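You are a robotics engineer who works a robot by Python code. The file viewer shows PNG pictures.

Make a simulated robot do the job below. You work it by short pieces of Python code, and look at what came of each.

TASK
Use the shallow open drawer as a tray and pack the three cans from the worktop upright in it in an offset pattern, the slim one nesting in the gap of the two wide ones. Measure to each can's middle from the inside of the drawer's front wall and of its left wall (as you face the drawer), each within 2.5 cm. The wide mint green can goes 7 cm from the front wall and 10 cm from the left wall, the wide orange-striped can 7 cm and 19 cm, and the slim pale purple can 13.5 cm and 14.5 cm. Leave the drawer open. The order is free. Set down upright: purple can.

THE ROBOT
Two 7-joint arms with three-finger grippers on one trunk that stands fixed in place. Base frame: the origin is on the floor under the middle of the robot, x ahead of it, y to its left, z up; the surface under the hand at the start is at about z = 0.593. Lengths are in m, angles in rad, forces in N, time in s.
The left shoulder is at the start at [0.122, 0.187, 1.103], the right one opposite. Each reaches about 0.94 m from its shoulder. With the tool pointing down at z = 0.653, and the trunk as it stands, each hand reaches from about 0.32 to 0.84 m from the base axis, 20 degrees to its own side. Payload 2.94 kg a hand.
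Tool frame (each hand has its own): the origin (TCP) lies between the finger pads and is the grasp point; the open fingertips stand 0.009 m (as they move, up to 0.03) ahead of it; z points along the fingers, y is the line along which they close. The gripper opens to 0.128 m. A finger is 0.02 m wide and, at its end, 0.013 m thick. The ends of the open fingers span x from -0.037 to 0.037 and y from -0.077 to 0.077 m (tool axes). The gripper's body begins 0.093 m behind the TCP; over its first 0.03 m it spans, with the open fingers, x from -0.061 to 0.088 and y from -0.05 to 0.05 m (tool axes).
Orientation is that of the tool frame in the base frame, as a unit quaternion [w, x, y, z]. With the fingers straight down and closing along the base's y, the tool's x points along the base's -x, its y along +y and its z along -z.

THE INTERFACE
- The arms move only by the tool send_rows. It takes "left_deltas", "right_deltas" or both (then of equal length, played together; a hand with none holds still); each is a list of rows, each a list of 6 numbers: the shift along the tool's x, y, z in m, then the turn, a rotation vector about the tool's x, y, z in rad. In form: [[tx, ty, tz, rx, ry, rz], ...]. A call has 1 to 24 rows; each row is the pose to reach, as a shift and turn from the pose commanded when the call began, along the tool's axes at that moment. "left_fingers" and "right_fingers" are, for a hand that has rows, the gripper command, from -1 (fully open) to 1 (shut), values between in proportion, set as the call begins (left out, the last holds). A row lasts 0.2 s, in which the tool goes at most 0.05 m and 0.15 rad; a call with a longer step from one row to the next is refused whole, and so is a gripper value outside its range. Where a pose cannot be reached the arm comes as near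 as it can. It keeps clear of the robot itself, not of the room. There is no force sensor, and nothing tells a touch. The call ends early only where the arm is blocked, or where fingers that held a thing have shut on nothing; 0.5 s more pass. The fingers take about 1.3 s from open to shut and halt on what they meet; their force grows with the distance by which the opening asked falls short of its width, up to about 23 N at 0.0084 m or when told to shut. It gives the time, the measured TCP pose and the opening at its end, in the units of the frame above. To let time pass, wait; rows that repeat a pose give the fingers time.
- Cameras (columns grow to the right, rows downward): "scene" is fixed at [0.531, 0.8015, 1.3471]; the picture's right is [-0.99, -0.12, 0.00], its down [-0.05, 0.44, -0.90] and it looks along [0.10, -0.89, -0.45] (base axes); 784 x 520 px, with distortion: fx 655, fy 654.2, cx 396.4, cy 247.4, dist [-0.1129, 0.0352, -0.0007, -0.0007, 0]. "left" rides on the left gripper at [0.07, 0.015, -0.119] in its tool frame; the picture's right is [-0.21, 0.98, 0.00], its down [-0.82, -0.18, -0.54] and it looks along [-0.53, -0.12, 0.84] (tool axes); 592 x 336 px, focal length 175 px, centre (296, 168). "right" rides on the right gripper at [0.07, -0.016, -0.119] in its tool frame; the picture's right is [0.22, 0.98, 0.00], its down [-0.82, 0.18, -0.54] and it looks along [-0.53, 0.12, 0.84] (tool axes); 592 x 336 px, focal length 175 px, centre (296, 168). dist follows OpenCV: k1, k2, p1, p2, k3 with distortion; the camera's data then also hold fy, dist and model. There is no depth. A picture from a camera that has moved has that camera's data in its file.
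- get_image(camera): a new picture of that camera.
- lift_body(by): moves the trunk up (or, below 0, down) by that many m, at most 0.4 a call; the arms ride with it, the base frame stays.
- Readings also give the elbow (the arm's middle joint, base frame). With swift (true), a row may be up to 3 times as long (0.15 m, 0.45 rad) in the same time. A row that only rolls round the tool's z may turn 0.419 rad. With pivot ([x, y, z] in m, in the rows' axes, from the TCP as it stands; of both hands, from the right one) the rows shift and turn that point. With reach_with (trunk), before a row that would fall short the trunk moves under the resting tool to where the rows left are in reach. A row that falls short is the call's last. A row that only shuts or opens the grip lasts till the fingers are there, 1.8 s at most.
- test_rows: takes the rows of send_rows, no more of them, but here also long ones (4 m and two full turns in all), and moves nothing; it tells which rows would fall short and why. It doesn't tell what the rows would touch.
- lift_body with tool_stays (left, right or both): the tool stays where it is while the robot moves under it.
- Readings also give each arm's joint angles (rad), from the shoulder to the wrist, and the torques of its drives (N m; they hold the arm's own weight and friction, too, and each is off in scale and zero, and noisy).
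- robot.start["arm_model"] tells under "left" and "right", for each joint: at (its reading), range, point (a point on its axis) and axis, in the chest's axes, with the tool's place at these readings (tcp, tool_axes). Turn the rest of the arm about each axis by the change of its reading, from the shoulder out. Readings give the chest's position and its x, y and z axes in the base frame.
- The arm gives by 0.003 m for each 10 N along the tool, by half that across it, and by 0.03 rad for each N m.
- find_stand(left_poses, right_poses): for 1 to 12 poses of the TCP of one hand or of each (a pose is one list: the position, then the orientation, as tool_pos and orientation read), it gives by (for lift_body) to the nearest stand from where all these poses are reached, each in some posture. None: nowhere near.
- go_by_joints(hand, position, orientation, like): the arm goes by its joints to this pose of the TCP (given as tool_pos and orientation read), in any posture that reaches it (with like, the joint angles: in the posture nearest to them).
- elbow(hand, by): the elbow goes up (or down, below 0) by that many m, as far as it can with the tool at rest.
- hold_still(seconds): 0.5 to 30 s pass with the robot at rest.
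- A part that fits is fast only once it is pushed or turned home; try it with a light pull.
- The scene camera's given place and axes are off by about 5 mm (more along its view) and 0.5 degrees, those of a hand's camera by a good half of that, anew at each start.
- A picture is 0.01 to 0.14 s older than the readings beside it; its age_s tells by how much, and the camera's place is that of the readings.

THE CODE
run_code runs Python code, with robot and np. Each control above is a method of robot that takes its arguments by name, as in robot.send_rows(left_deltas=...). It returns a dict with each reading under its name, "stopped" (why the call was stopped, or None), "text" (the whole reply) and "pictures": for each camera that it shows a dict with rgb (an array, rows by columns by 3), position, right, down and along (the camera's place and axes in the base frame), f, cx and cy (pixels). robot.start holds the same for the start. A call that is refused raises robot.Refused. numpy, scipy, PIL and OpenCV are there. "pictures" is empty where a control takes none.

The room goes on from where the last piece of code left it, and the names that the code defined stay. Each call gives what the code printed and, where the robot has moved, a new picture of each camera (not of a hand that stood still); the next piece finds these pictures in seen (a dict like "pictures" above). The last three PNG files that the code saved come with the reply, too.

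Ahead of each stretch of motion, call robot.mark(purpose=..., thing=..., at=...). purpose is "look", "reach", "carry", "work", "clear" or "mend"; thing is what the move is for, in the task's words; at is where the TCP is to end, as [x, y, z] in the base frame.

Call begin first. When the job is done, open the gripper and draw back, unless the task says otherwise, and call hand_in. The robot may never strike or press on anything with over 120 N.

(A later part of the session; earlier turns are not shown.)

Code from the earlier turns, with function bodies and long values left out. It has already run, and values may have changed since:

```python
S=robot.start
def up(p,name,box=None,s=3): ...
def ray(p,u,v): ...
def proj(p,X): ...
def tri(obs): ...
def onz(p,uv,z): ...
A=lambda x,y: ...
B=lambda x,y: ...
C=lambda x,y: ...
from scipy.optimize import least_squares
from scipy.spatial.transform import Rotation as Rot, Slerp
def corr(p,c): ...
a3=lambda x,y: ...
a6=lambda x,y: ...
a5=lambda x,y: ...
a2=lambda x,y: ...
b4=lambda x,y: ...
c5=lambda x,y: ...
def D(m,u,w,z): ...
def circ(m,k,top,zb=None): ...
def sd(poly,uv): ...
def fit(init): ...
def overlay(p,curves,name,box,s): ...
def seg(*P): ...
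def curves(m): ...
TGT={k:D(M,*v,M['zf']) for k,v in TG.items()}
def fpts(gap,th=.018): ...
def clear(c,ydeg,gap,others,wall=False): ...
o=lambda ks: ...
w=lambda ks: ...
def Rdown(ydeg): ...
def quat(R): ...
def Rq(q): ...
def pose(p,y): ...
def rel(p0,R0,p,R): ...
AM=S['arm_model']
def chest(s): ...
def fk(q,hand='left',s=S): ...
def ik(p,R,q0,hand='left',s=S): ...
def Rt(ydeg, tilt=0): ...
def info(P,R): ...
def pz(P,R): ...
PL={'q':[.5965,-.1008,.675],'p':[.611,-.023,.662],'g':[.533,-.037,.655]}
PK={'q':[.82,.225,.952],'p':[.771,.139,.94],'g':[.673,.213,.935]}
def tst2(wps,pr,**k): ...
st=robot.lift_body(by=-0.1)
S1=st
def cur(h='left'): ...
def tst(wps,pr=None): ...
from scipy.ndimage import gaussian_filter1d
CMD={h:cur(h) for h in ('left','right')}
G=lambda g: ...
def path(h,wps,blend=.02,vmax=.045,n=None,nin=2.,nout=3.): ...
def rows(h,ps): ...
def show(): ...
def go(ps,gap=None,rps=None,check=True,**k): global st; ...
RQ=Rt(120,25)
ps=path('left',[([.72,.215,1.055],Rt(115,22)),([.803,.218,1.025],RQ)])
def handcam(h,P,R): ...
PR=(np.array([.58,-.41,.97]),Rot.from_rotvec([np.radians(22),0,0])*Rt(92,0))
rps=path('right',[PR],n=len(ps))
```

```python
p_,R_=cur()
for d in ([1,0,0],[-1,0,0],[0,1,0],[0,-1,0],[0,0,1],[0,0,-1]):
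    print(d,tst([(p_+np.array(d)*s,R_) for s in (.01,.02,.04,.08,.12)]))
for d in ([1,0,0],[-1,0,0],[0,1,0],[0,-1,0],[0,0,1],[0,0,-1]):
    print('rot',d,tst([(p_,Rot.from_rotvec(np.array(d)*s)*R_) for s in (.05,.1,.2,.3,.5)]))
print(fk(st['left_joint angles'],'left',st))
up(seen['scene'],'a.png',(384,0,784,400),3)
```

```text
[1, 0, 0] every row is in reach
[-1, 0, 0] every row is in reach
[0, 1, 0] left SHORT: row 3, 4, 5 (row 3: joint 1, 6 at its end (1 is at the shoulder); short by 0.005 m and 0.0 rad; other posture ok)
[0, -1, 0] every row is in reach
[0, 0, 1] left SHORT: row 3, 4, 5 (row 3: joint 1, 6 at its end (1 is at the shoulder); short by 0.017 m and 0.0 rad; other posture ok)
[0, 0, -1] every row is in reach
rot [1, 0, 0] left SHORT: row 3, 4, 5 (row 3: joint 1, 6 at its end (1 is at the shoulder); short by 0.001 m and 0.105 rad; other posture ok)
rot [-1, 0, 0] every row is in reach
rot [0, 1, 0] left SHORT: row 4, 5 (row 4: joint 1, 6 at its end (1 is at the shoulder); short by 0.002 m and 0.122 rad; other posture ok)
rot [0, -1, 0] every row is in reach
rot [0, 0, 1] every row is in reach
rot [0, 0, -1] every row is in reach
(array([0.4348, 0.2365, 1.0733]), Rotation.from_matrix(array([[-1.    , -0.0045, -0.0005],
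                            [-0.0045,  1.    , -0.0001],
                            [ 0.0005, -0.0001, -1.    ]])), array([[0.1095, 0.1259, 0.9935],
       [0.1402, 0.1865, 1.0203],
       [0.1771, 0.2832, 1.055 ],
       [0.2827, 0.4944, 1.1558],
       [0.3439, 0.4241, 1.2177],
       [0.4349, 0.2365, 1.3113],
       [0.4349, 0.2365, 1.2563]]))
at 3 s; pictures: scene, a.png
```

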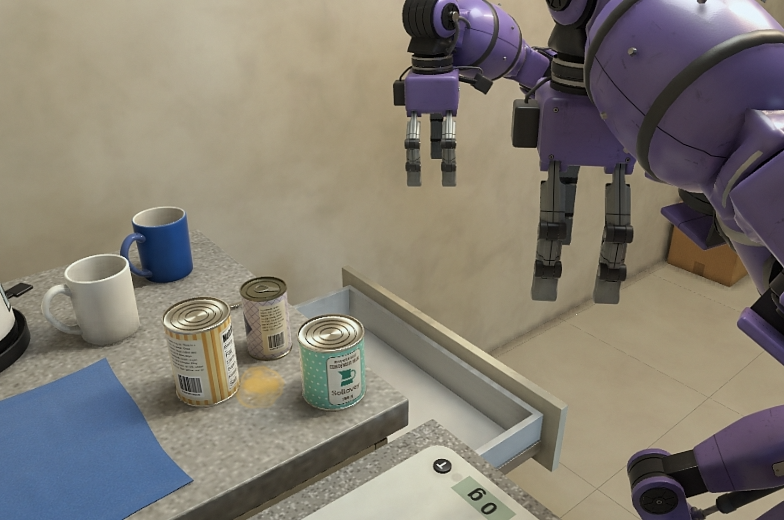

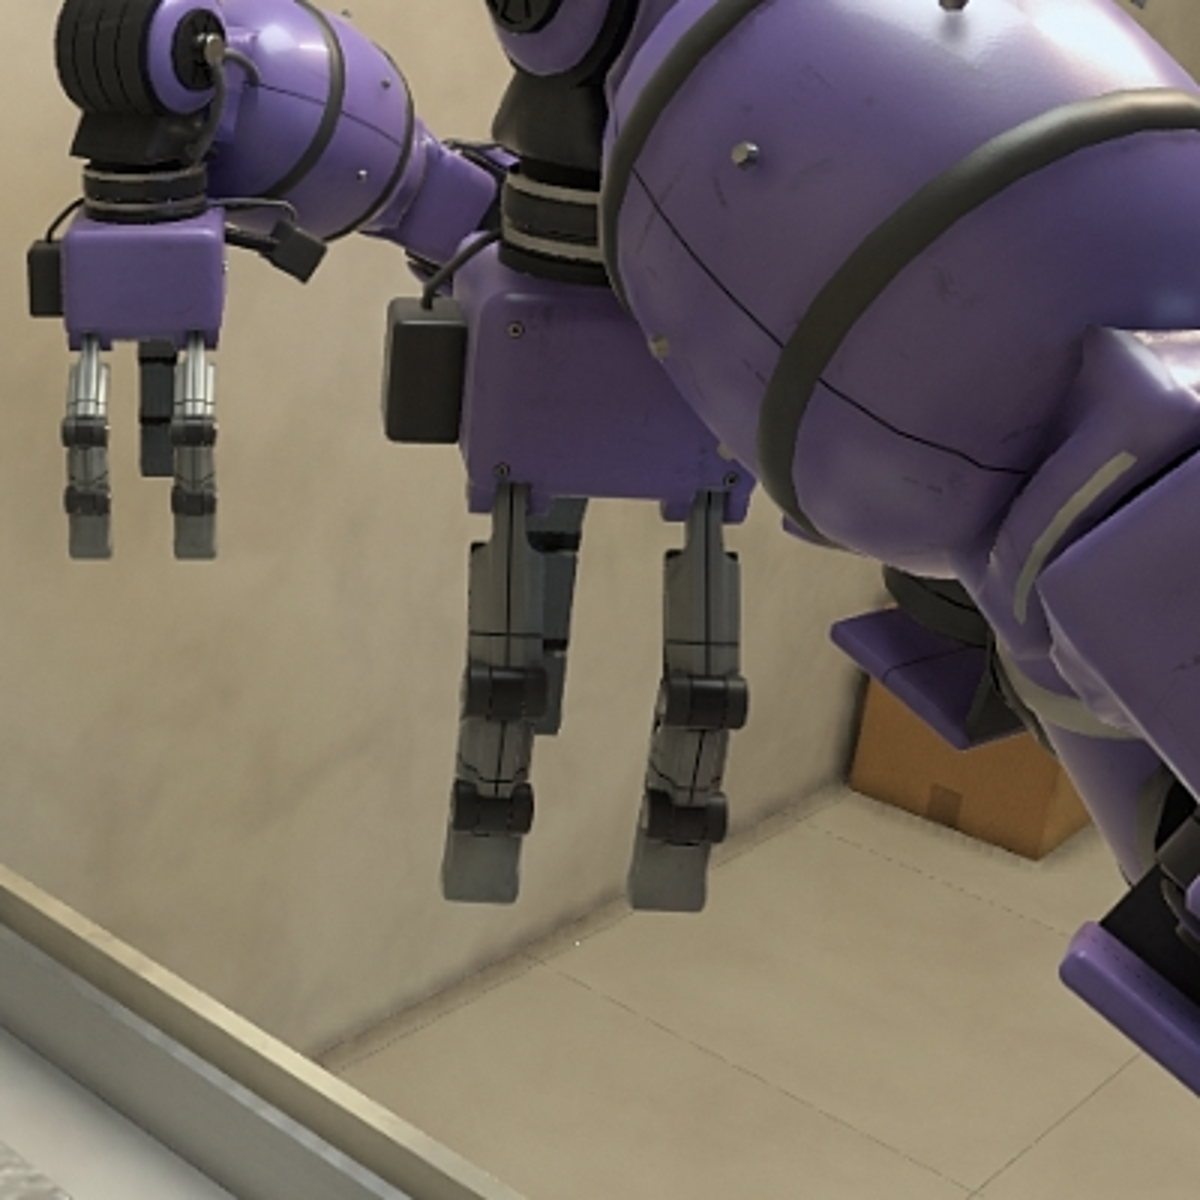

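```python
def simq(ps):
    q=np.array(st['left_joint angles'])
    for P,R in ps:
        q,e=ik(P,R,q,'left',st);print(np.round(P,3),np.round(q,2),np.round(fk(q,'left',st)[2][3],3))
ps=path('left',[([.49,.225,1.035],Rt(94,14)),([.70,.215,1.035],Rt(112,23)),([.803,.218,1.025],RQ)],nin=3)
simq(ps)
rps=path('right',[PR],n=len(ps),nin=3)
print(robot.test_rows(left_deltas=rows('left',ps),right_deltas=rows('right',rps))['text'])
```

```text
[0.441 0.235 1.069] [ 2.81  1.68 -1.34  2.06 -0.92  1.97 -2.02] [0.282 0.495 1.155]
[0.457 0.232 1.058] [ 2.79  1.69 -1.34  2.1  -1.    1.91 -2.01] [0.282 0.496 1.152]
[0.484 0.227 1.042] [ 2.76  1.7  -1.36  2.14 -1.13  1.82 -1.99] [0.283 0.498 1.148]
[0.523 0.223 1.035] [ 2.73  1.65 -1.38  2.1  -1.24  1.77 -1.97] [0.299 0.489 1.15 ]
[0.566 0.221 1.035] [ 2.7   1.58 -1.41  2.   -1.32  1.75 -1.95] [0.321 0.474 1.155]
[0.609 0.219 1.035] [ 2.68  1.5  -1.44  1.89 -1.4   1.73 -1.94] [0.343 0.458 1.158]
[0.652 0.217 1.035] [ 2.67  1.42 -1.46  1.77 -1.47  1.71 -1.94] [0.364 0.439 1.161]
[0.695 0.216 1.034] [ 2.65  1.34 -1.49  1.64 -1.54  1.68 -1.93] [0.386 0.417 1.162]
[0.738 0.216 1.031] [ 2.63  1.25 -1.51  1.48 -1.58  1.66 -1.95] [0.408 0.392 1.161]
[0.774 0.217 1.028] [ 2.61  1.17 -1.53  1.32 -1.62  1.63 -1.98] [0.426 0.367 1.159]
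[0.796 0.218 1.026] [ 2.6   1.11 -1.54  1.22 -1.63  1.62 -2.  ] [0.437 0.35  1.157]
[0.803 0.218 1.025] [ 2.6   1.1  -1.55  1.18 -1.64  1.61 -2.01] [0.441 0.344 1.157]
every row is in reach
at 3 s; pictures: scene
```

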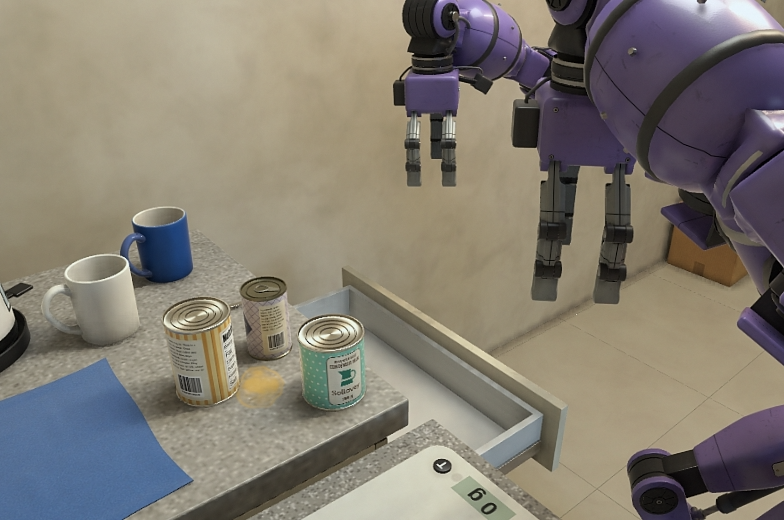

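```python
robot.mark(purpose='reach',thing='wide orange-striped can',at=[0.816,0.222,0.955])
go(ps,.105,rps)
```

```text
t: 3.4
left_tool_pos: [0.4369, 0.2356, 1.0732]
left_orientation: [0.003, -0.003, 1.0, 0.0]
left_finger_gap: 0.1047
left_joint angles: [2.81, 1.684, -1.332, 2.054, -0.899, 1.99, -2.019]
left_joint torques: [8.71, -4.45, 3.38, -3.89, -0.02, -0.04, -0.07]
left_elbow: [0.2813, 0.493, 1.1554]
right_tool_pos: [0.5893, -0.2194, 0.994]
right_orientation: [-0.021, 0.001, 1.0, 0.004]
right_finger_gap: 0.1278
right_joint angles: [2.267, 1.398, -1.016, 1.709, -1.251, 1.984, -2.21]
right_joint torques: [15.43, 1.86, 12.01, -2.24, 0.1, 0.13, -0.04]
right_elbow: [0.3883, -0.4456, 1.0951]
left joints allow a turn about the tool's z of: [0.0, -5.061]
right joints allow a turn about the tool's z of: [0.0, -0.698]
trunk travel left (down, up): [-0.208, 0.339]
chest position: [0.0944, 0.0004, 1.0062]
chest axes: [[0.7744, 0.0, -0.6327], [0.0, 1.0, -0.0001], [0.6327, 0.0001, 0.7744]]
stopped in row 2 (left hand): the arm was blocked (arm near the robot's body); the commanded pose is now the measured one
t 3.4 stopped stopped in row 2 (left hand): the arm was blocked (arm near the robot's body); the commanded pose is now the measured one 
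pos [0.4369, 0.2356, 1.0732] cmd [0.4369 0.2356 1.0732] roterr [0. 0. 0.] gap 0.1047 
q [2.81, 1.684, -1.332, 2.054, -0.899, 1.99, -2.019] tau [8.71, -4.45, 3.38, -3.89, -0.02, -0.04, -0.07] 
elbow [0.2813, 0.493, 1.1554] chest [0.0944, 0.0004, 1.0062]
at 3 s; pictures: scene
```

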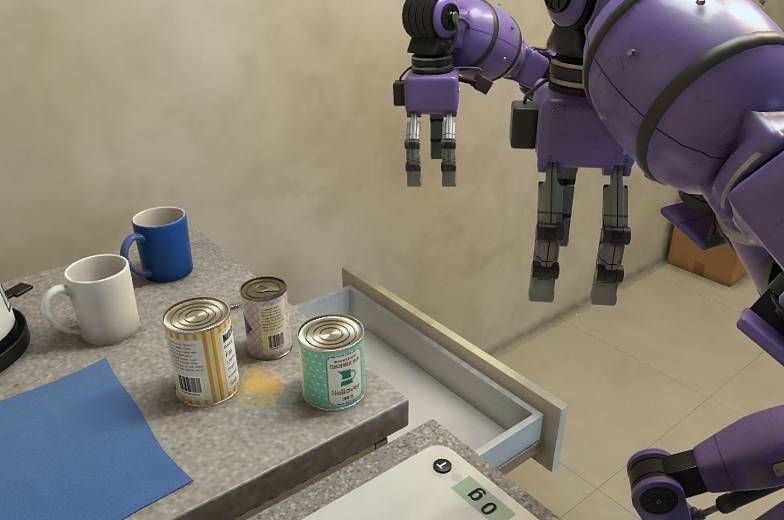

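```python
Pm,Rm=np.array([.64,.23,1.06]),Rt(106,21)
qs=np.array(st['left_joint angles'])
qm,e=ik(Pm,Rm,np.array([2.55,1.5,-1.25,1.7,-1.45,1.65,-2.05]),'left',st);print(qm,e)
for s in np.linspace(0,1,6): 
    a,b,c=fk(qs+s*(qm-qs),'left',st);print(a,c[3])
robot.mark(purpose='reach',thing='wide orange-striped can',at=[0.816,0.222,0.955])
try:
    st=robot.go_by_joints(hand='left',position=Pm.tolist(),orientation=quat(Rm),like=qm.tolist())
    print(st['text'])
    CMD['left']=cur() if st['stopped'] else (Pm,Rm)
except robot.Refused as e: print('refused',e)
```

```text
[ 2.5901  1.4495 -1.2912  1.764  -1.4779  1.802  -1.9909] 3.1667697446172145e-06
[0.4364 0.2369 1.0724] [0.2828 0.4949 1.155 ]
[0.4778 0.2327 1.0717] [0.2986 0.4861 1.1572]
[0.5192 0.2299 1.0702] [0.3145 0.4769 1.1578]
[0.5603 0.2286 1.0678] [0.3304 0.4673 1.1568]
[0.6007 0.2286 1.0644] [0.3463 0.4573 1.1541]
[0.64 0.23 1.06] [0.3619 0.447  1.1498]
refused it found no way there; nothing moved
at 3 s; pictures: scene
```

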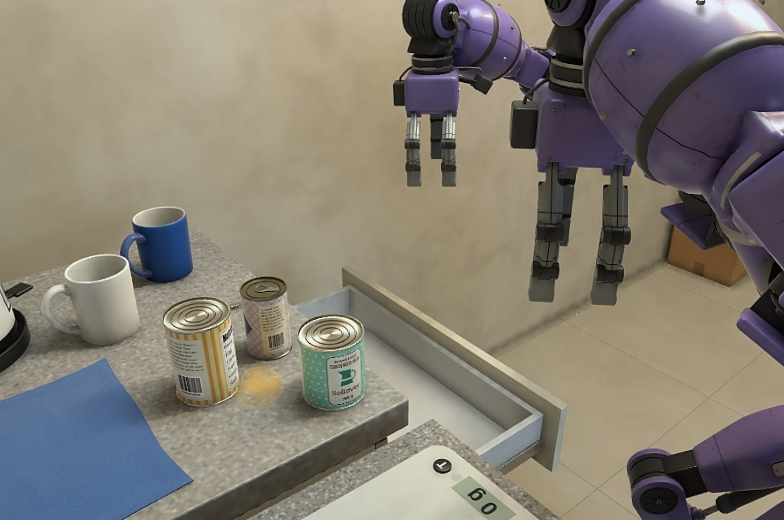

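```python
def tsth(h,wps):
    t=robot.test_rows(**{h+'_deltas':[rel(*CMD[h],P,R) for P,R in wps]})['text']
    return t.replace('hand would fall short','SHORT').replace('; with reach_with the robot looks for a place from which the rows are in reach','').replace('the arm would meet ','').replace('another posture of the arm reaches the last pose','other posture ok').replace(' (1 is at the shoulder)','')
for h in ('left','right'):
    p_,R_=CMD[h]
    print(h,'zero',tsth(h,[(p_,R_)]*6))
    for d in ([1,0,0],[-1,0,0],[0,1,0],[0,-1,0],[0,0,1],[0,0,-1],[-.7,-.7,0],[-.7,.7,0]):
        print(h,d,tsth(h,[(p_+np.array(d)*.45,R_)]))
    for s in (1,-1):
        print(h,'turn',s,tsth(h,[(p_,R_*Rot.from_rotvec([0,0,s*a])) for a in (.2,.4,.8,1.2,2,3)]))
```

```text
left zero every row is in reach
left [1, 0, 0] left SHORT: row 1 (row 1: the robot's body; short by 0.136 m and 0.0 rad; no clear posture reaches the last pose from here)
left [-1, 0, 0] left SHORT: row 1 (row 1: joint 1, 6 at its end; short by 0.316 m and 0.0 rad; other posture ok)
left [0, 1, 0] left SHORT: row 1 (row 1: joint 1, 6 at its end; short by 0.413 m and 0.0 rad; other posture ok)
left [0, -1, 0] every row is in reach
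left [0, 0, 1] left SHORT: row 1 (row 1: joint 1, 6 at its end; short by 0.427 m and 0.0 rad; the last pose is in reach with the trunk moved by 0.3 m)
left [0, 0, -1] left SHORT: row 1 (row 1: the robot's body; short by 0.09 m and 0.0 rad; other posture ok)
left [-0.7, -0.7, 0] left SHORT: row 1 (row 1: the robot's body; short by 0.29 m and 0.0 rad; no clear posture reaches the last pose from here)
left [-0.7, 0.7, 0] left SHORT: row 1 (row 1: joint 1, 6 at its end; short by 0.409 m and 0.0 rad; other posture ok)
left turn 1 left SHORT: row 4, 5, 6 (row 4: the robot's body; short by 0.0 m and 0.209 rad; other posture ok)
left turn -1 every row is in reach
right zero every row is in reach
right [1, 0, 0] right SHORT: row 1 (row 1: the robot's body; short by 0.408 m and 0.0 rad; no clear posture reaches the last pose from here)
right [-1, 0, 0] right SHORT: row 1 (row 1: the robot's body; short by 0.136 m and 0.0 rad; no clear posture reaches the last pose from here)
right [0, 1, 0] right SHORT: row 1 (row 1: the robot's body; short by 0.366 m and 0.0 rad; the last pose is in reach with the trunk moved by 0.1 m)
right [0, -1, 0] right SHORT: row 1 (row 1: joint 6, 7 at its end; short by 0.167 m and 0.0 rad; the last pose is in reach with the trunk moved by 0.05 m)
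right [0, 0, 1] right SHORT: row 1 (row 1: the robot's body; short by 0.45 m and 0.0 rad; the last pose is in reach with the trunk moved by 0.25 m)
right [0, 0, -1] every row is in reach
right [-0.7, -0.7, 0] right SHORT: row 1 (row 1: the robot's body; short by 0.045 m and 0.0 rad; other posture ok)
right [-0.7, 0.7, 0] right SHORT: row 1 (row 1: the robot's body; short by 0.135 m and 0.0 rad; the last pose is in reach with the trunk moved by 0.05 m)
right turn 1 every row is in reach
right turn -1 right SHORT: row 4, 5, 6 (row 4: joint 6, 7 at its end; short by 0.001 m and 0.384 rad; other posture ok)
at 3 s; pictures: scene
```

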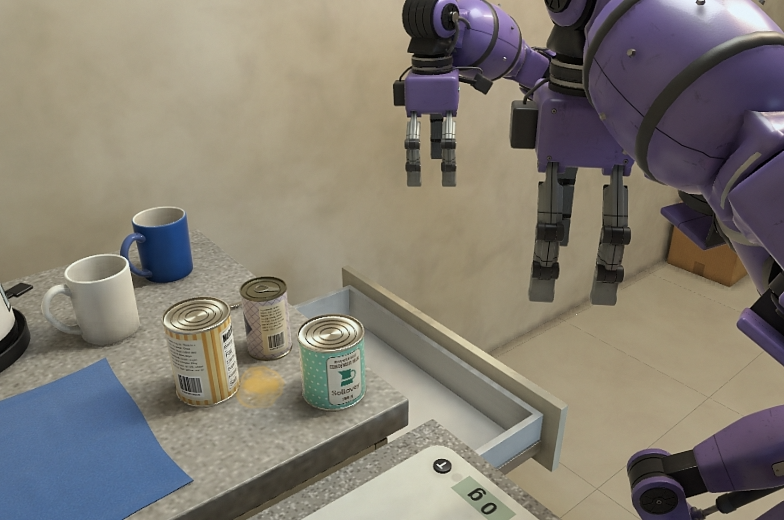

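```python
PR=(np.array([.56,-.41,.89]),Rot.from_rotvec([np.radians(25),0,0])*Rt(92,8))
print(proj(handcam('right',*PR),np.array([TGT[k]+[0,0,h] for k in 'gqp' for h in (0,.09)])))
rps=path('right',[([.578,-.245,.935],Rot.from_rotvec([np.radians(7),0,0])*Rt(90,3)),PR],nin=.7,vmax=.042)
print(len(rps),robot.test_rows(right_deltas=rows('right',rps))['text'])
robot.mark(purpose='clear',thing='right hand, out of the way over the drawer',at=PR[0].tolist())
st=robot.send_rows(right_deltas=rows('right',rps));print(st['text'])
if st['stopped']:
    for h in CMD: CMD[h]=cur(h)
else: CMD['right']=rps[-1]
```

```text
[[377.6149  72.3731]
 [402.8964  84.7811]
 [349.779   93.3659]
 [370.7227 108.1727]
 [366.9768 100.6305]
 [388.0449 114.9443]]
8 every row is in reach
t: 5.6
left_tool_pos: [0.437, 0.2351, 1.0733]
left_orientation: [0.003, -0.003, 1.0, 0.0]
left_finger_gap: 0.1047
left_joint angles: [2.81, 1.682, -1.332, 2.053, -0.899, 1.99, -2.018]
left_joint torques: [9.19, -4.83, 3.45, -3.88, -0.05, 0.05, -0.06]
left_elbow: [0.2863, 0.4965, 1.1593]
right_tool_pos: [0.5592, -0.4092, 0.8914]
right_orientation: [0.07, -0.001, 0.974, 0.216]
right_finger_gap: 0.1278
right_joint angles: [2.159, 2.018, -1.456, 1.703, -0.915, 1.358, -3.011]
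right_joint torques: [6.91, 3.01, 13.72, -2.87, 0.81, -0.27, -0.01]
right_elbow: [0.1915, -0.5375, 1.0976]
right joints allow a turn about the tool's z of: [5.934, 0.0]
trunk travel left (down, up): [-0.208, 0.339]
chest position: [0.0944, 0.0004, 1.0059]
chest axes: [[0.7742, -0.0001, -0.6329], [0.0001, 1.0, -0.0001], [0.6329, 0.0, 0.7742]]
at 6 s; pictures: scene, right
```

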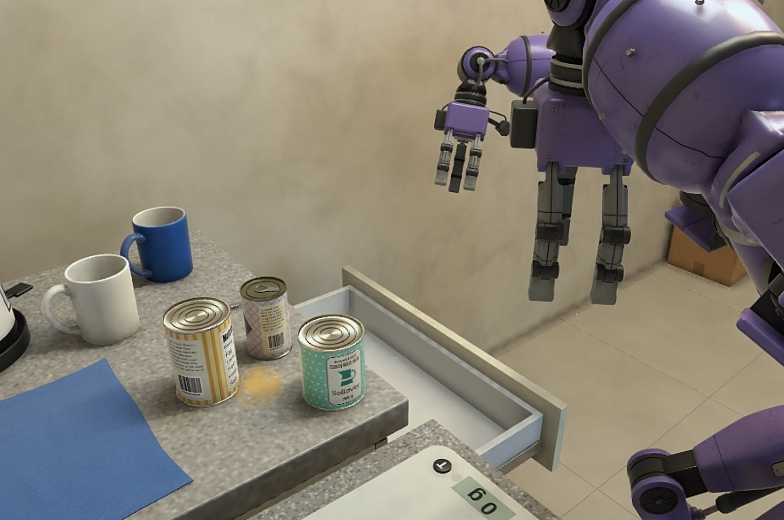

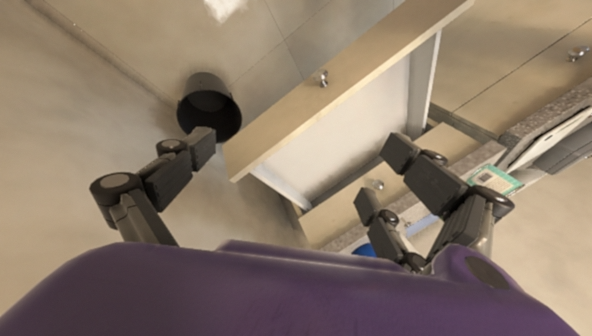

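```python
P2=dict(seen);S2=st
ps=path('left',[([.50,.222,1.04],Rt(98,13)),([.70,.215,1.038],Rt(113,23)),([.803,.218,1.025],RQ)],nin=1)
robot.mark(purpose='reach',thing='wide orange-striped can',at=[0.816,0.222,0.955])
go(ps,.105)
```

```text
t: 6.2
left_tool_pos: [0.4369, 0.2357, 1.0727]
left_orientation: [0.003, -0.003, 1.0, 0.0]
left_finger_gap: 0.1047
left_joint angles: [2.81, 1.682, -1.332, 2.054, -0.899, 1.99, -2.018]
left_joint torques: [9.05, -4.55, 3.62, -4.09, -0.02, 0.03, -0.06]
left_elbow: [0.2842, 0.4945, 1.1546]
right_tool_pos: [0.5594, -0.4095, 0.891]
right_orientation: [0.071, -0.001, 0.974, 0.216]
right_finger_gap: 0.1278
right_joint angles: [2.157, 2.018, -1.456, 1.703, -0.913, 1.356, -3.011]
right_joint torques: [8.04, 2.44, 14.27, -2.41, 0.85, -0.31, -0.03]
right_elbow: [0.1915, -0.5375, 1.0976]
left joints allow a turn about the tool's z of: [0.0, -5.061]
trunk travel left (down, up): [-0.207, 0.34]
chest position: [0.0945, 0.0003, 1.0059]
chest axes: [[0.7742, 0.0, -0.633], [0.0, 1.0, 0.0], [0.633, 0.0, 0.7742]]
stopped in row 1 (left hand): the arm was blocked (arm near the robot's body); the commanded pose is now the measured one
t 6.2 stopped stopped in row 1 (left hand): the arm was blocked (arm near the robot's body); the commanded pose is now the measured one 
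pos [0.4369, 0.2357, 1.0727] cmd [0.4369 0.2357 1.0727] roterr [0. 0. 0.] gap 0.1047 
q [2.81, 1.682, -1.332, 2.054, -0.899, 1.99, -2.018] tau [9.05, -4.55, 3.62, -4.09, -0.02, 0.03, -0.06] 
elbow [0.2842, 0.4945, 1.1546] chest [0.0945, 0.0003, 1.0059]
at 6 s; pictures: scene
```

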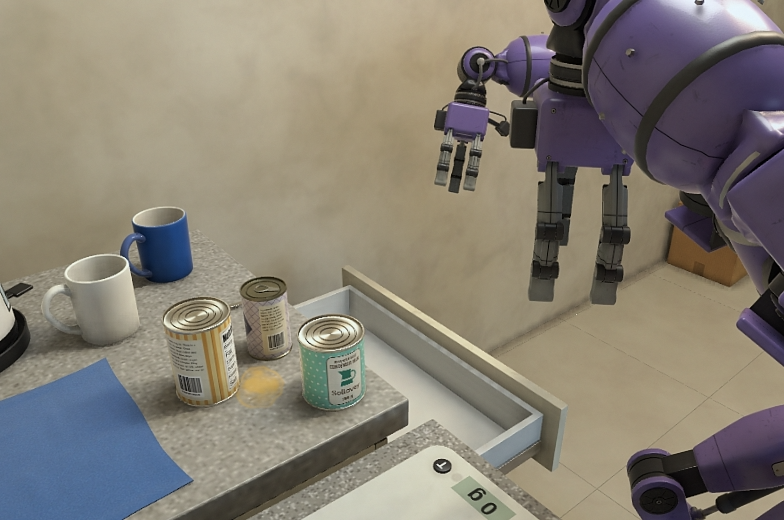

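```python
ps=path('left',[([.455,.255,1.01],Rot.from_rotvec([np.radians(-7),0,0])*Rt(92,10))],nin=.7,nout=2,vmax=.04)
simq(ps)
robot.mark(purpose='mend',thing='left arm, away from the body guard',at=[.455,.255,1.01])
go(ps,.105)
```

```text
[0.446 0.245 1.041] [ 2.77  1.79 -1.35  2.14 -0.98  1.86 -2.07] [0.256 0.514 1.135]
[0.453 0.253 1.018] [ 2.73  1.88 -1.37  2.21 -1.04  1.75 -2.11] [0.232 0.526 1.12 ]
[0.455 0.255 1.01 ] [ 2.72  1.9  -1.38  2.23 -1.06  1.72 -2.12] [0.223 0.529 1.115]
t: 6.8
left_tool_pos: [0.4368, 0.2357, 1.0728]
left_orientation: [0.003, -0.003, 1.0, 0.0]
left_finger_gap: 0.1047
left_joint angles: [2.808, 1.682, -1.328, 2.053, -0.899, 1.991, -2.016]
left_joint torques: [9.31, -5.16, 3.56, -4.06, -0.08, 0.04, -0.04]
left_elbow: [0.2841, 0.4913, 1.1518]
right_tool_pos: [0.5594, -0.4096, 0.891]
right_orientation: [0.071, -0.001, 0.974, 0.216]
right_finger_gap: 0.1278
right_joint angles: [2.157, 2.018, -1.456, 1.703, -0.913, 1.356, -3.011]
right_joint torques: [7.87, 2.44, 14.11, -3.22, 0.87, -0.26, -0.11]
right_elbow: [0.1915, -0.5375, 1.0976]
left joints allow a turn about the tool's z of: [0.0, -5.061]
trunk travel left (down, up): [-0.207, 0.34]
chest position: [0.0945, 0.0002, 1.0059]
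chest axes: [[0.7742, 0.0, -0.633], [0.0, 1.0, 0.0001], [0.633, -0.0001, 0.7742]]
stopped in row 1 (left hand): the arm was blocked (arm near the robot's body); the commanded pose is now the measured one
t 6.8 stopped stopped in row 1 (left hand): the arm was blocked (arm near the robot's body); the commanded pose is now the measured one 
pos [0.4368, 0.2357, 1.0728] cmd [0.4368 0.2357 1.0728] roterr [0. 0. 0.] gap 0.1047 
q [2.808, 1.682, -1.328, 2.053, -0.899, 1.991, -2.016] tau [9.31, -5.16, 3.56, -4.06, -0.08, 0.04, -0.04] 
elbow [0.2841, 0.4913, 1.1518] chest [0.0945, 0.0002, 1.0059]
at 7 s; pictures: scene
```

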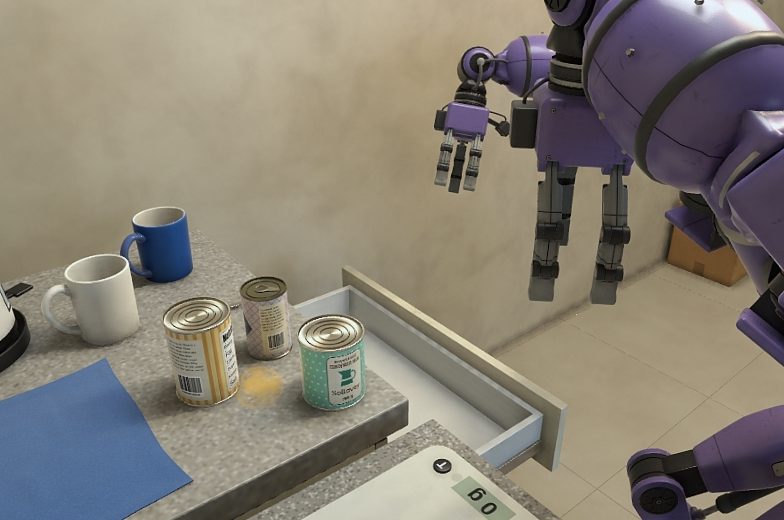

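```python
p_,R_=CMD['left']
for stp in (.001,.003):
  for d in ([1,0,0],[-1,0,0],[0,1,0],[0,-1,0],[0,0,1],[0,0,-1],[.7,0,.7],[.7,-.7,0],[.7,0,-.7]):
    print(stp,d,tsth('left',[(p_+np.array(d)*stp*i,R_) for i in range(1,25)]))
for d in ([1,0,0],[-1,0,0],[0,1,0],[0,-1,0],[0,0,1],[0,0,-1]):
    print('rot',d,tsth('left',[(p_,Rot.from_rotvec(np.array(d)*.008*i)*R_) for i in range(1,25)]))
```

```text
0.001 [1, 0, 0] every row is in reach
0.001 [-1, 0, 0] every row is in reach
0.001 [0, 1, 0] every row is in reach
0.001 [0, -1, 0] every row is in reach
0.001 [0, 0, 1] every row is in reach
0.001 [0, 0, -1] every row is in reach
0.001 [0.7, 0, 0.7] every row is in reach
0.001 [0.7, -0.7, 0] every row is in reach
0.001 [0.7, 0, -0.7] every row is in reach
0.003 [1, 0, 0] every row is in reach
0.003 [-1, 0, 0] every row is in reach
0.003 [0, 1, 0] left SHORT: row 14, 15, 16, 17, 18, 19, 20, 21, 22, 23, 24 (row 14: joint 1, 6 at its end; short by 0.004 m and 0.0 rad; other posture ok)
0.003 [0, -1, 0] every row is in reach
0.003 [0, 0, 1] left SHORT: row 9, 10, 11, 12, 13, 14, 15, 16, 17, 18, 19, 20, 21, 22, 23, 24 (row 9: joint 1, 6 at its end; short by 0.003 m and 0.0 rad; other posture ok)
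0.003 [0, 0, -1] every row is in reach
0.003 [0.7, 0, 0.7] left SHORT: row 17, 18, 19, 20, 21, 22, 23, 24 (row 17: joint 1, 6 at its end; short by 0.004 m and 0.0 rad; other posture ok)
0.003 [0.7, -0.7, 0] every row is in reach
0.003 [0.7, 0, -0.7] every row is in reach
rot [1, 0, 0] left SHORT: row 16, 17, 18, 19, 20, 21, 22, 23, 24 (row 16: joint 1, 6 at its end; short by 0.003 m and 0.017 rad; other posture ok)
rot [-1, 0, 0] every row is in reach
rot [0, 1, 0] every row is in reach
rot [0, -1, 0] every row is in reach
rot [0, 0, 1] every row is in reach
rot [0, 0, -1] every row is in reach
at 7 s; pictures: scene
```

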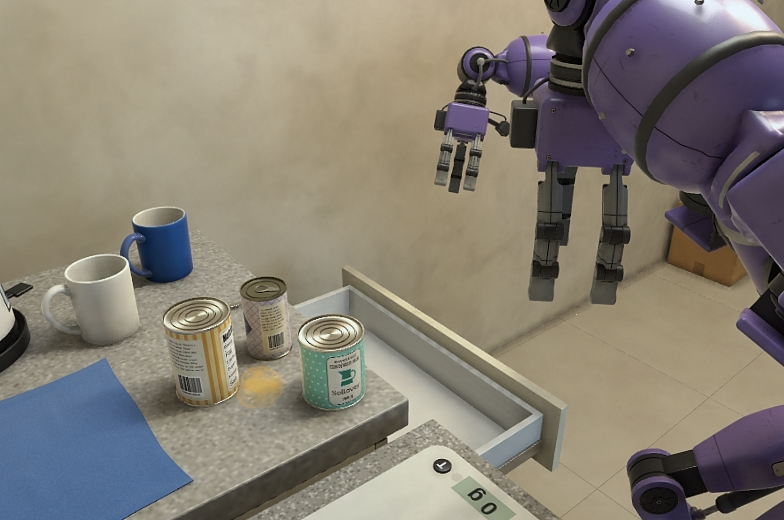

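```python
robot.mark(purpose='mend',thing='trunk, away from the body guard',at=[.437,.236,1.113])
st=robot.lift_body(by=0.04);print(st['text'])
for h in CMD: CMD[h]=cur(h)
```

```text
t: 8.2
left_tool_pos: [0.4351, 0.2362, 1.1134]
left_orientation: [0.002, -0.003, 1.0, 0.001]
left_finger_gap: 0.1047
left_joint angles: [2.805, 1.672, -1.4, 2.033, -0.918, 1.963, -2.054]
left_joint torques: [9.94, -4.52, 3.96, -3.96, 0.01, 0.09, -0.02]
left_elbow: [0.2754, 0.4919, 1.2043]
right_tool_pos: [0.5529, -0.4101, 0.9478]
right_orientation: [0.086, -0.005, 0.972, 0.218]
right_finger_gap: 0.1278
right_joint angles: [2.18, 2.014, -1.48, 1.7, -0.913, 1.36, -3.011]
right_joint torques: [7.92, 1.71, 14.56, -3.25, 0.89, -0.23, -0.09]
right_elbow: [0.1753, -0.5408, 1.1389]
trunk travel left (down, up): [-0.247, 0.3]
chest position: [0.0836, 0.0, 1.0484]
chest axes: [[0.7974, 0.0, -0.6034], [0.0, 1.0, 0.0], [0.6034, 0.0, 0.7974]]
at 8 s; pictures: scene, right, left
```

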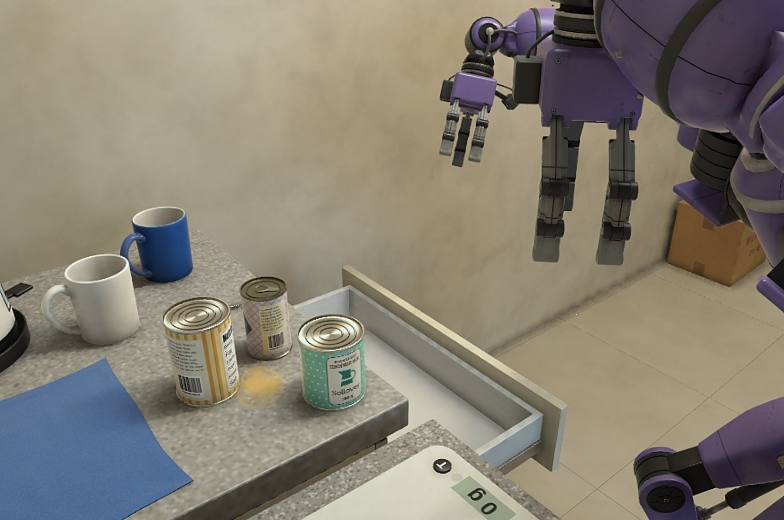

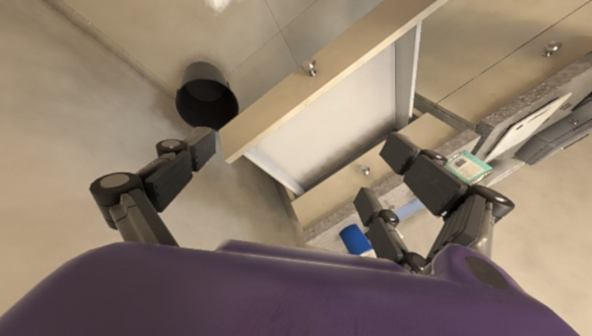

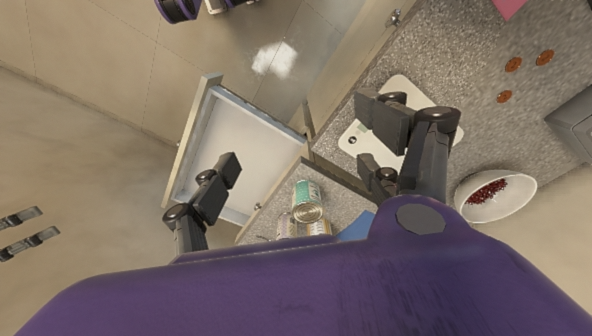

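```python
P3=dict(seen);S3=st
ps=path('left',[([.70,.218,1.06],Rt(112,22)),([.803,.218,1.025],RQ)],nin=2)
robot.mark(purpose='reach',thing='wide orange-striped can',at=[0.816,0.222,0.955])
go(ps,.105)
```

```text
t: 8.9
left_tool_pos: [0.4346, 0.2362, 1.1137]
left_orientation: [0.003, -0.003, 1.0, 0.0]
left_finger_gap: 0.1047
left_joint angles: [2.798, 1.672, -1.389, 2.035, -0.918, 1.965, -2.053]
left_joint torques: [9.68, -4.58, 3.49, -4.17, -0.07, 0.02, -0.07]
left_elbow: [0.2724, 0.4909, 1.2046]
right_tool_pos: [0.5528, -0.41, 0.9481]
right_orientation: [0.086, -0.006, 0.972, 0.218]
right_finger_gap: 0.1278
right_joint angles: [2.18, 2.014, -1.48, 1.698, -0.913, 1.36, -3.012]
right_joint torques: [7.42, 1.9, 13.79, -2.65, 0.69, -0.4, -0.05]
right_elbow: [0.179, -0.5418, 1.1424]
left joints allow a turn about the tool's z of: [0.175, -5.061]
trunk travel left (down, up): [-0.248, 0.299]
chest position: [0.0834, 0.0, 1.0484]
chest axes: [[0.7976, 0.0, -0.6032], [0.0, 1.0, 0.0], [0.6032, 0.0, 0.7976]]
stopped in row 2 (left hand): the arm was blocked (arm near the robot's body); the commanded pose is now the measured one
t 8.9 stopped stopped in row 2 (left hand): the arm was blocked (arm near the robot's body); the commanded pose is now the measured one 
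pos [0.4346, 0.2362, 1.1137] cmd [0.4346 0.2362 1.1137] roterr [0. 0. 0.] gap 0.1047 
q [2.798, 1.672, -1.389, 2.035, -0.918, 1.965, -2.053] tau [9.68, -4.58, 3.49, -4.17, -0.07, 0.02, -0.07] 
elbow [0.2724, 0.4909, 1.2046] chest [0.0834, 0.0, 1.0484]
at 9 s; pictures: scene
```

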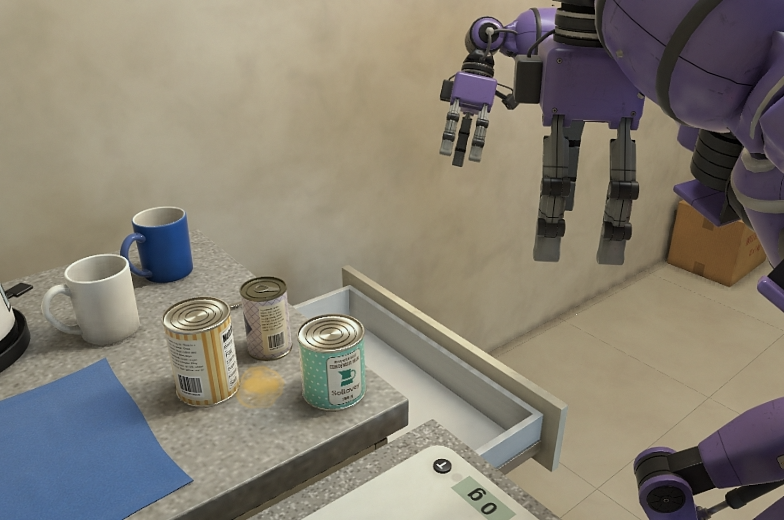

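```python
import re
def simq2(h,ps):
    q=np.array(st[h+'_joint angles']);Q=[]
    for P,R in ps:
        q,e=ik(P,R,q,h,st);Q.append(q)
    return np.array(Q)
def jtest(h,qs,n=24):
    qs=np.array([st[h+'_joint angles']]+qs);L=np.r_[0,np.cumsum(np.abs(np.diff(qs,axis=0)).max(1))]
    ps=[fk([np.interp(s,L,qs[:,j]) for j in range(7)],h,st)[:2] for s in np.linspace(0,L[-1],n+1)[1:]]
    t=tsth(h,ps);m=re.search(r'row (\d+):',t);Q=simq2(h,ps)
    print(h,'to',qs[-1],'->',(np.round(Q[int(m.group(1))-1],2),t) if m else ('ok',np.round(Q[-1],2)))
for q2 in (2.4,2.2,2.0,1.8,1.6,1.4,1.2,1.0):
    jtest('right',[[1.9,q2,-1.5,1.7,-.9,1.,-1.8],[2.95,q2,-1.5,1.5,-.9,1.,-1.5]])
for q2 in (2.4,2.0,1.7,1.4,1.1,.8):
    jtest('left',[[2.8,q2,-1.4,1.8,-.9,1.3,-1.8],[1.8,q2,-1.5,1.5,-.9,1.,-1.5]])
```

```text
right to [ 2.95  2.4  -1.5   1.5  -0.9   1.   -1.5 ] -> ('ok', array([ 2.46,  2.43, -1.35,  1.5 , -0.48,  0.84, -1.74]))
right to [ 2.95  2.2  -1.5   1.5  -0.9   1.   -1.5 ] -> ('ok', array([ 2.41,  2.24, -1.18,  1.49, -0.61,  0.89, -1.65]))
right to [ 2.95  2.   -1.5   1.5  -0.9   1.   -1.5 ] -> ('ok', array([ 2.49,  2.01, -1.09,  1.49, -0.82,  0.97, -1.53]))
right to [ 2.95  1.8  -1.5   1.5  -0.9   1.   -1.5 ] -> ('ok', array([ 2.64,  1.79, -1.15,  1.5 , -0.94,  1.04, -1.47]))
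right to [ 2.95  1.6  -1.5   1.5  -0.9   1.   -1.5 ] -> (array([ 2.76,  1.59, -1.24,  1.5 , -0.98,  1.06, -1.45]), "right SHORT: row 24 (row 24: the robot's body; short by 0.019 m and 0.035 rad; other posture ok)")
right to [ 2.95  1.4  -1.5   1.5  -0.9   1.   -1.5 ] -> (array([ 2.76,  1.39, -1.36,  1.52, -0.96,  1.04, -1.49]), "right SHORT: row 23, 24 (row 23: the robot's body; short by 0.04 m and 0.052 rad; other posture ok)")
right to [ 2.95  1.2  -1.5   1.5  -0.9   1.   -1.5 ] -> (array([ 2.73,  1.2 , -1.45,  1.54, -0.93,  1.02, -1.54]), "right SHORT: row 22, 23, 24 (row 22: the robot's body; short by 0.01 m and 0.017 rad; other posture ok)")
right to [ 2.95  1.   -1.5   1.5  -0.9   1.   -1.5 ] -> (array([ 2.76,  1.  , -1.49,  1.54, -0.91,  1.  , -1.55]), "right SHORT: row 22, 23, 24 (row 22: the robot's body; short by 0.019 m and 0.035 rad; other posture ok)")
left to [ 1.8  2.4 -1.5  1.5 -0.9  1.  -1.5] -> ('ok', array([ 2.43,  2.41, -1.71,  1.5 , -1.31,  1.27, -1.35]))
left to [ 1.8  2.  -1.5  1.5 -0.9  1.  -1.5] -> ('ok', array([ 2.27,  2.  , -1.92,  1.5 , -0.98,  1.03, -1.47]))
left to [ 1.8  1.7 -1.5  1.5 -0.9  1.  -1.5] -> (array([ 2.18,  1.7 , -1.79,  1.54, -0.83,  1.  , -1.59]), "left SHORT: row 22, 23, 24 (row 22: the robot's body; short by 0.023 m and 0.052 rad; other posture ok)")
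left to [ 1.8  1.4 -1.5  1.5 -0.9  1.  -1.5] -> (array([ 2.2 ,  1.4 , -1.64,  1.58, -0.82,  1.03, -1.63]), "left SHORT: row 20, 21, 22, 23, 24 (row 20: the robot's body; short by 0.02 m and 0.035 rad; other posture ok)")
left to [ 1.8  1.1 -1.5  1.5 -0.9  1.  -1.5] -> (array([ 2.34,  1.1 , -1.53,  1.65, -0.86,  1.11, -1.67]), "left SHORT: row 17, 19, 20, 21, 22, 23, 24 (row 17: the robot's body; short by 0.025 m and 0.07 rad; other posture ok)")
left to [ 1.8  0.8 -1.5  1.5 -0.9  1.  -1.5] -> (array([ 2.45,  0.8 , -1.47,  1.69, -0.88,  1.17, -1.7 ]), "left SHORT: row 16, 17, 19, 20, 21, 22, 23, 24 (row 16: the robot's body; short by 0.022 m and 0.07 rad; other posture ok)")
at 9 s; pictures: scene
```

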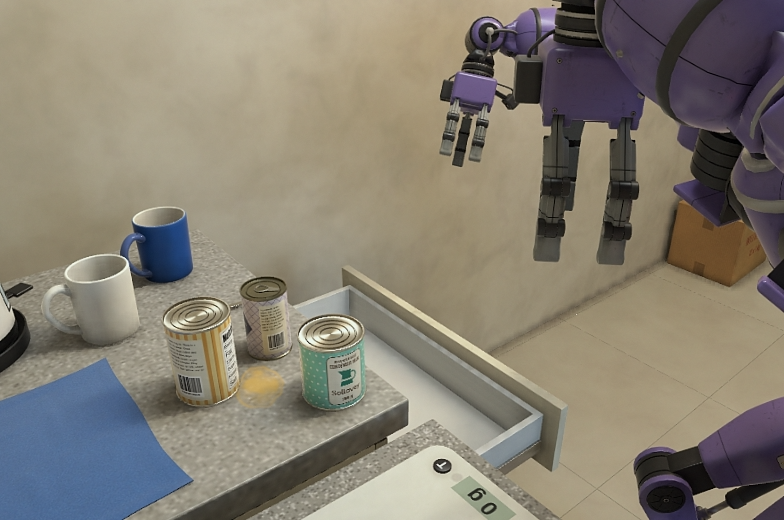

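```python
def q1range(h,P,R,s=None):
    s=s or st;W=np.array(P)+R.apply([0,0,-.238]);ok=[];x=np.array([1.3,-1.5,1.5])
    for q1 in np.arange(1.0,2.97,.02):
        z=least_squares(lambda x:fk([q1,*x,0,0,0],h,s)[2][5]-W,x,bounds=([-.4,-2.56,.035],[2.56,2.56,2.51]));x=z.x
        if np.linalg.norm(z.fun)<.002: ok.append(q1)
    return (round(min(ok),2),round(max(ok),2)) if ok else None
def edge(h,qs,n=24):
    qs=np.array([st[h+'_joint angles']]+qs);L=np.r_[0,np.cumsum(np.abs(np.diff(qs,axis=0)).max(1))]
    ps=[fk([np.interp(s,L,qs[:,j]) for j in range(7)],h,st)[:2] for s in np.linspace(0,L[-1],n+1)[1:]]
    t=tsth(h,ps);m=re.search(r'row (\d+):',t)
    if m:
        i=int(m.group(1))-1;print(h,qs[-1][1],'last ok',q1range(h,*ps[i-1]),'first bad',q1range(h,*ps[i]))
    else: print(h,qs[-1][1],'all ok',q1range(h,*ps[-1]))
for q2 in (2.4,1.4,1.0): edge('right',[[1.9,q2,-1.5,1.7,-.9,1.,-1.8],[2.95,q2,-1.5,1.5,-.9,1.,-1.5]])
for q2 in (2.4,1.7,1.4,1.1): edge('left',[[2.8,q2,-1.4,1.8,-.9,1.3,-1.8],[1.8,q2,-1.5,1.5,-.9,1.,-1.5]])
```

```text
right 2.4 all ok (np.float64(1.68), np.float64(2.96))
right 1.4 last ok (np.float64(2.06), np.float64(2.96)) first bad (np.float64(2.16), np.float64(2.96))
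right 1.0 last ok (np.float64(2.02), np.float64(2.36)) first bad (np.float64(2.12), np.float64(2.5))
left 2.4 all ok (np.float64(1.0), np.float64(2.96))
left 1.7 last ok (np.float64(1.14), np.float64(2.82)) first bad (np.float64(1.06), np.float64(2.74))
left 1.4 last ok (np.float64(1.44), np.float64(2.84)) first bad (np.float64(1.38), np.float64(2.76))
left 1.1 last ok (np.float64(1.7), np.float64(2.96)) first bad (np.float64(1.62), np.float64(2.96))
at 9 s; pictures: scene
```

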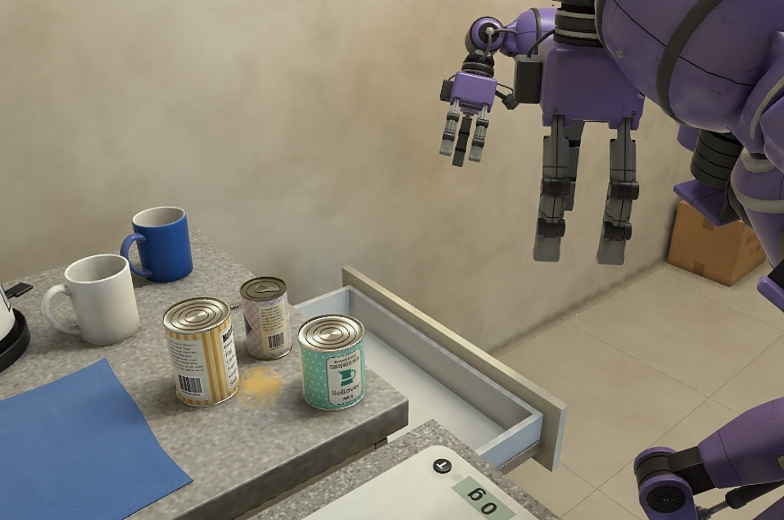

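```python
print('start: g0 edge',q1range('left',[.533,-.037,.722],Rt(90,0),S),'p0 edge',q1range('left',[.611,-.023,.779],Rt(90,0),S),'q22 edge',q1range('left',[.5965,-.1008,.683],Rt(110,22),S),'g25 edge',q1range('left',[.533,-.037,.733],Rt(90,25),S),'fwd edge',q1range('left',[.747,.225,1.043],Rt(90,0),S),'q pick ok',q1range('left',[.82,.225,.952],Rt(110,22),S))
print('S1: g0 edge',q1range('left',[.533,-.037,.686],Rt(90,0),S1),'g10 ok',q1range('left',PL['g'],Rt(90,10),S1),'q25 ok',q1range('left',PL['q'],Rt(110,25),S1),'p15 edge',q1range('left',[.611,-.023,.683],Rt(140,15),S1),'q pick ok',q1range('left',PK['q'],Rt(120,12),S1))
print('now', [(k,t,q1range('left',PK[k],Rt(120,t)),q1range('left',PL[k],Rt(120,t))) for k,t in (('q',25),('p',15),('g',10))])
```

```text
start: g0 edge (np.float64(1.12), np.float64(1.12)) p0 edge (np.float64(1.38), np.float64(1.44)) q22 edge (np.float64(1.06), np.float64(2.64)) g25 edge (np.float64(1.0), np.float64(2.8)) fwd edge (np.float64(1.98), np.float64(2.82)) q pick ok (np.float64(1.74), np.float64(2.74))
S1: g0 edge None g10 ok (np.float64(1.06), np.float64(2.86)) q25 ok (np.float64(1.16), np.float64(2.9)) p15 edge (np.float64(1.32), np.float64(1.32)) q pick ok (np.float64(2.06), np.float64(2.84))
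now [('q', 25, (np.float64(1.82), np.float64(2.84)), (np.float64(1.14), np.float64(2.76))), ('p', 15, (np.float64(1.84), np.float64(2.88)), (np.float64(1.16), np.float64(1.18))), ('g', 10, (np.float64(1.64), np.float64(2.96)), (np.float64(1.0), np.float64(2.72)))]
at 9 s; pictures: none, as the robot has not moved
```

```python
def rotm(ax,a): ax=np.array(ax)/np.linalg.norm(ax);return Rot.from_rotvec(np.outer(np.atleast_1d(a),ax))
def q1range(h,P,R,s=None):
    s=s or st;a=AM[h];c,Rc=chest(s);W=Rc.T@(np.array(P)+R.apply([0,0,-.238])-c)
    pt=np.array(a['point']);ax=np.array(a['axis']);at=a['at']
    q4=np.linspace(.035,2.51,200);V=pt[3]+rotm(ax[3],q4-at[3]).apply(pt[5]-pt[3])-pt[1]
    dV=np.linalg.norm(V,axis=1);aV=np.arccos(np.clip(-V@ax[2]/dV,-1,1));i0=dV.argmax()
    ok=[];q2=np.linspace(-.4,2.56,150)
    for q1 in np.arange(.5,2.97,.01):
        W1=pt[0]+rotm(ax[0],at[0]-q1).apply(W-pt[0])[0]-pt[1];d=np.linalg.norm(W1)
        if d>dV.max(): continue
        need=np.interp(d,dV[i0:][::-1],aV[i0:][::-1])
        have=np.arccos(np.clip(-rotm(ax[1],at[1]-q2).apply(W1)@ax[2]/d,-1,1))
        if have.min()<=need<=have.max(): ok.append(q1)
    return (round(float(min(ok)),2),round(float(max(ok)),2)) if ok else None
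print('start')
for P,y,t,sh in ((PL['g'],90,0,.067),(PL['g'],120,15,.044),(PL['g'],150,25,.046),(PL['p'],90,0,.117),(PL['p'],120,15,.052),(PL['p'],150,25,.084),(PL['q'],110,22,.008)):
    print(q1range('left',np.add(P,[0,0,sh]),Rt(y,t),S),end=' ')
print('\nS1')
for P,y,t,sh in ((PL['g'],90,0,.031),(PL['p'],140,10,.042),(PL['p'],140,15,.021),(PL['p'],160,15,.053),(PL['p'],150,25,.032),(PL['q'],110,25,0),(PL['g'],90,10,0)):
    print(q1range('left',np.add(P,[0,0,sh]),Rt(y,t),S1),end=' ')
print('\nnow', [(k,t,q1range('left',PK[k],Rt(120,t)),q1range('left',PL[k],Rt(120,t))) for k,t in (('q',25),('p',15),('g',10))])
```

```text
start
(1.12, 2.89) (0.94, 2.93) (0.99, 2.9) (1.38, 2.87) (1.17, 2.81) (1.26, 2.85) (1.07, 2.81) 
S1
(1.23, 2.97) (1.38, 2.97) (1.32, 2.97) (1.43, 2.97) (1.33, 2.97) (1.17, 2.97) (1.06, 2.97) 
now [('q', 25, (1.82, 2.94), (1.14, 2.93)), ('p', 15, (1.84, 2.97), (1.17, 2.83)), ('g', 10, (1.64, 2.97), (1.0, 2.94))]
at 9 s; pictures: none, as the robot has not moved
```

```python
from scipy.optimize import minimize
def q1ext(h,P,R,s=None,sg=1):
    s=s or st;rg=np.array(AM[h]['range']);best=None
    def con(q):
        a,b,_=fk(q,h,s);return np.r_[a-P,.3*(b*R.inv()).as_rotvec()]
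    q,e=ik(np.array(P),R,np.array([2.3,1.0,-1.9,1.5,-1.3,1.2,-1.8]),h,s)
    z=minimize(lambda q:-sg*q[0],q,constraints={'type':'eq','fun':con},bounds=rg,method='SLSQP',options={'maxiter':200})
    return np.round(z.x,2)
print('start')
for P,y,t,sh in ((PL['g'],90,0,.067),(PL['g'],120,15,.044),(PL['g'],150,25,.046),(PL['g'],90,25,.078),(PL['p'],90,0,.117),(PL['p'],120,15,.052),(PL['p'],150,25,.084),(PL['q'],110,22,.008)):
    print(q1ext('left',np.add(P,[0,0,sh]),Rt(y,t),S))
print('S1')
for P,y,t,sh in ((PL['g'],90,0,.031),(PL['g'],90,20,.033),(PL['p'],140,10,.042),(PL['p'],140,15,.021),(PL['p'],160,15,.053),(PL['p'],150,25,.032),(PL['q'],110,25,0),(PL['q'],70,25,.048),(PL['g'],90,10,0)):
    print(q1ext('left',np.add(P,[0,0,sh]),Rt(y,t),S1))
```

```text
start
[ 2.71  0.36 -2.57  1.78 -0.75  0.43 -2.03]
[ 2.72  0.21 -2.57  1.85 -1.43  0.45 -0.72]
[ 2.72  0.06 -2.57  1.69 -1.09  0.69 -0.45]
[ 2.8   0.25 -2.57  2.06 -2.2   0.52 -0.47]
[ 2.73  0.45 -2.57  1.57 -0.55  0.65 -2.34]
[ 2.66  0.32 -2.57  1.65 -1.2   0.53 -1.13]
[ 2.7   0.19 -2.57  1.53 -1.01  0.81 -0.72]
[ 2.64  0.07 -2.57  1.57 -1.37  0.52 -0.94]
S1
[ 2.9   0.41 -2.57  1.88 -0.72  0.46 -2.02]
[ 2.97  0.32 -2.56  2.11 -1.93  0.43 -0.73]
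[ 2.87  0.39 -2.57  1.68 -0.84  0.64 -1.11]
[ 2.84  0.33 -2.57  1.68 -0.98  0.65 -0.94]
[ 2.88  0.33 -2.57  1.61 -0.78  0.78 -0.79]
[ 2.85  0.22 -2.57  1.62 -1.    0.81 -0.7 ]
[ 2.92  0.08 -2.57  1.72 -1.31  0.52 -0.91]
[ 2.97  0.34 -2.53  1.93 -1.85  0.34 -1.21]
[ 2.87  0.35 -2.57  1.98 -1.46  0.35 -1.26]
at 9 s; pictures: none, as the robot has not moved
```

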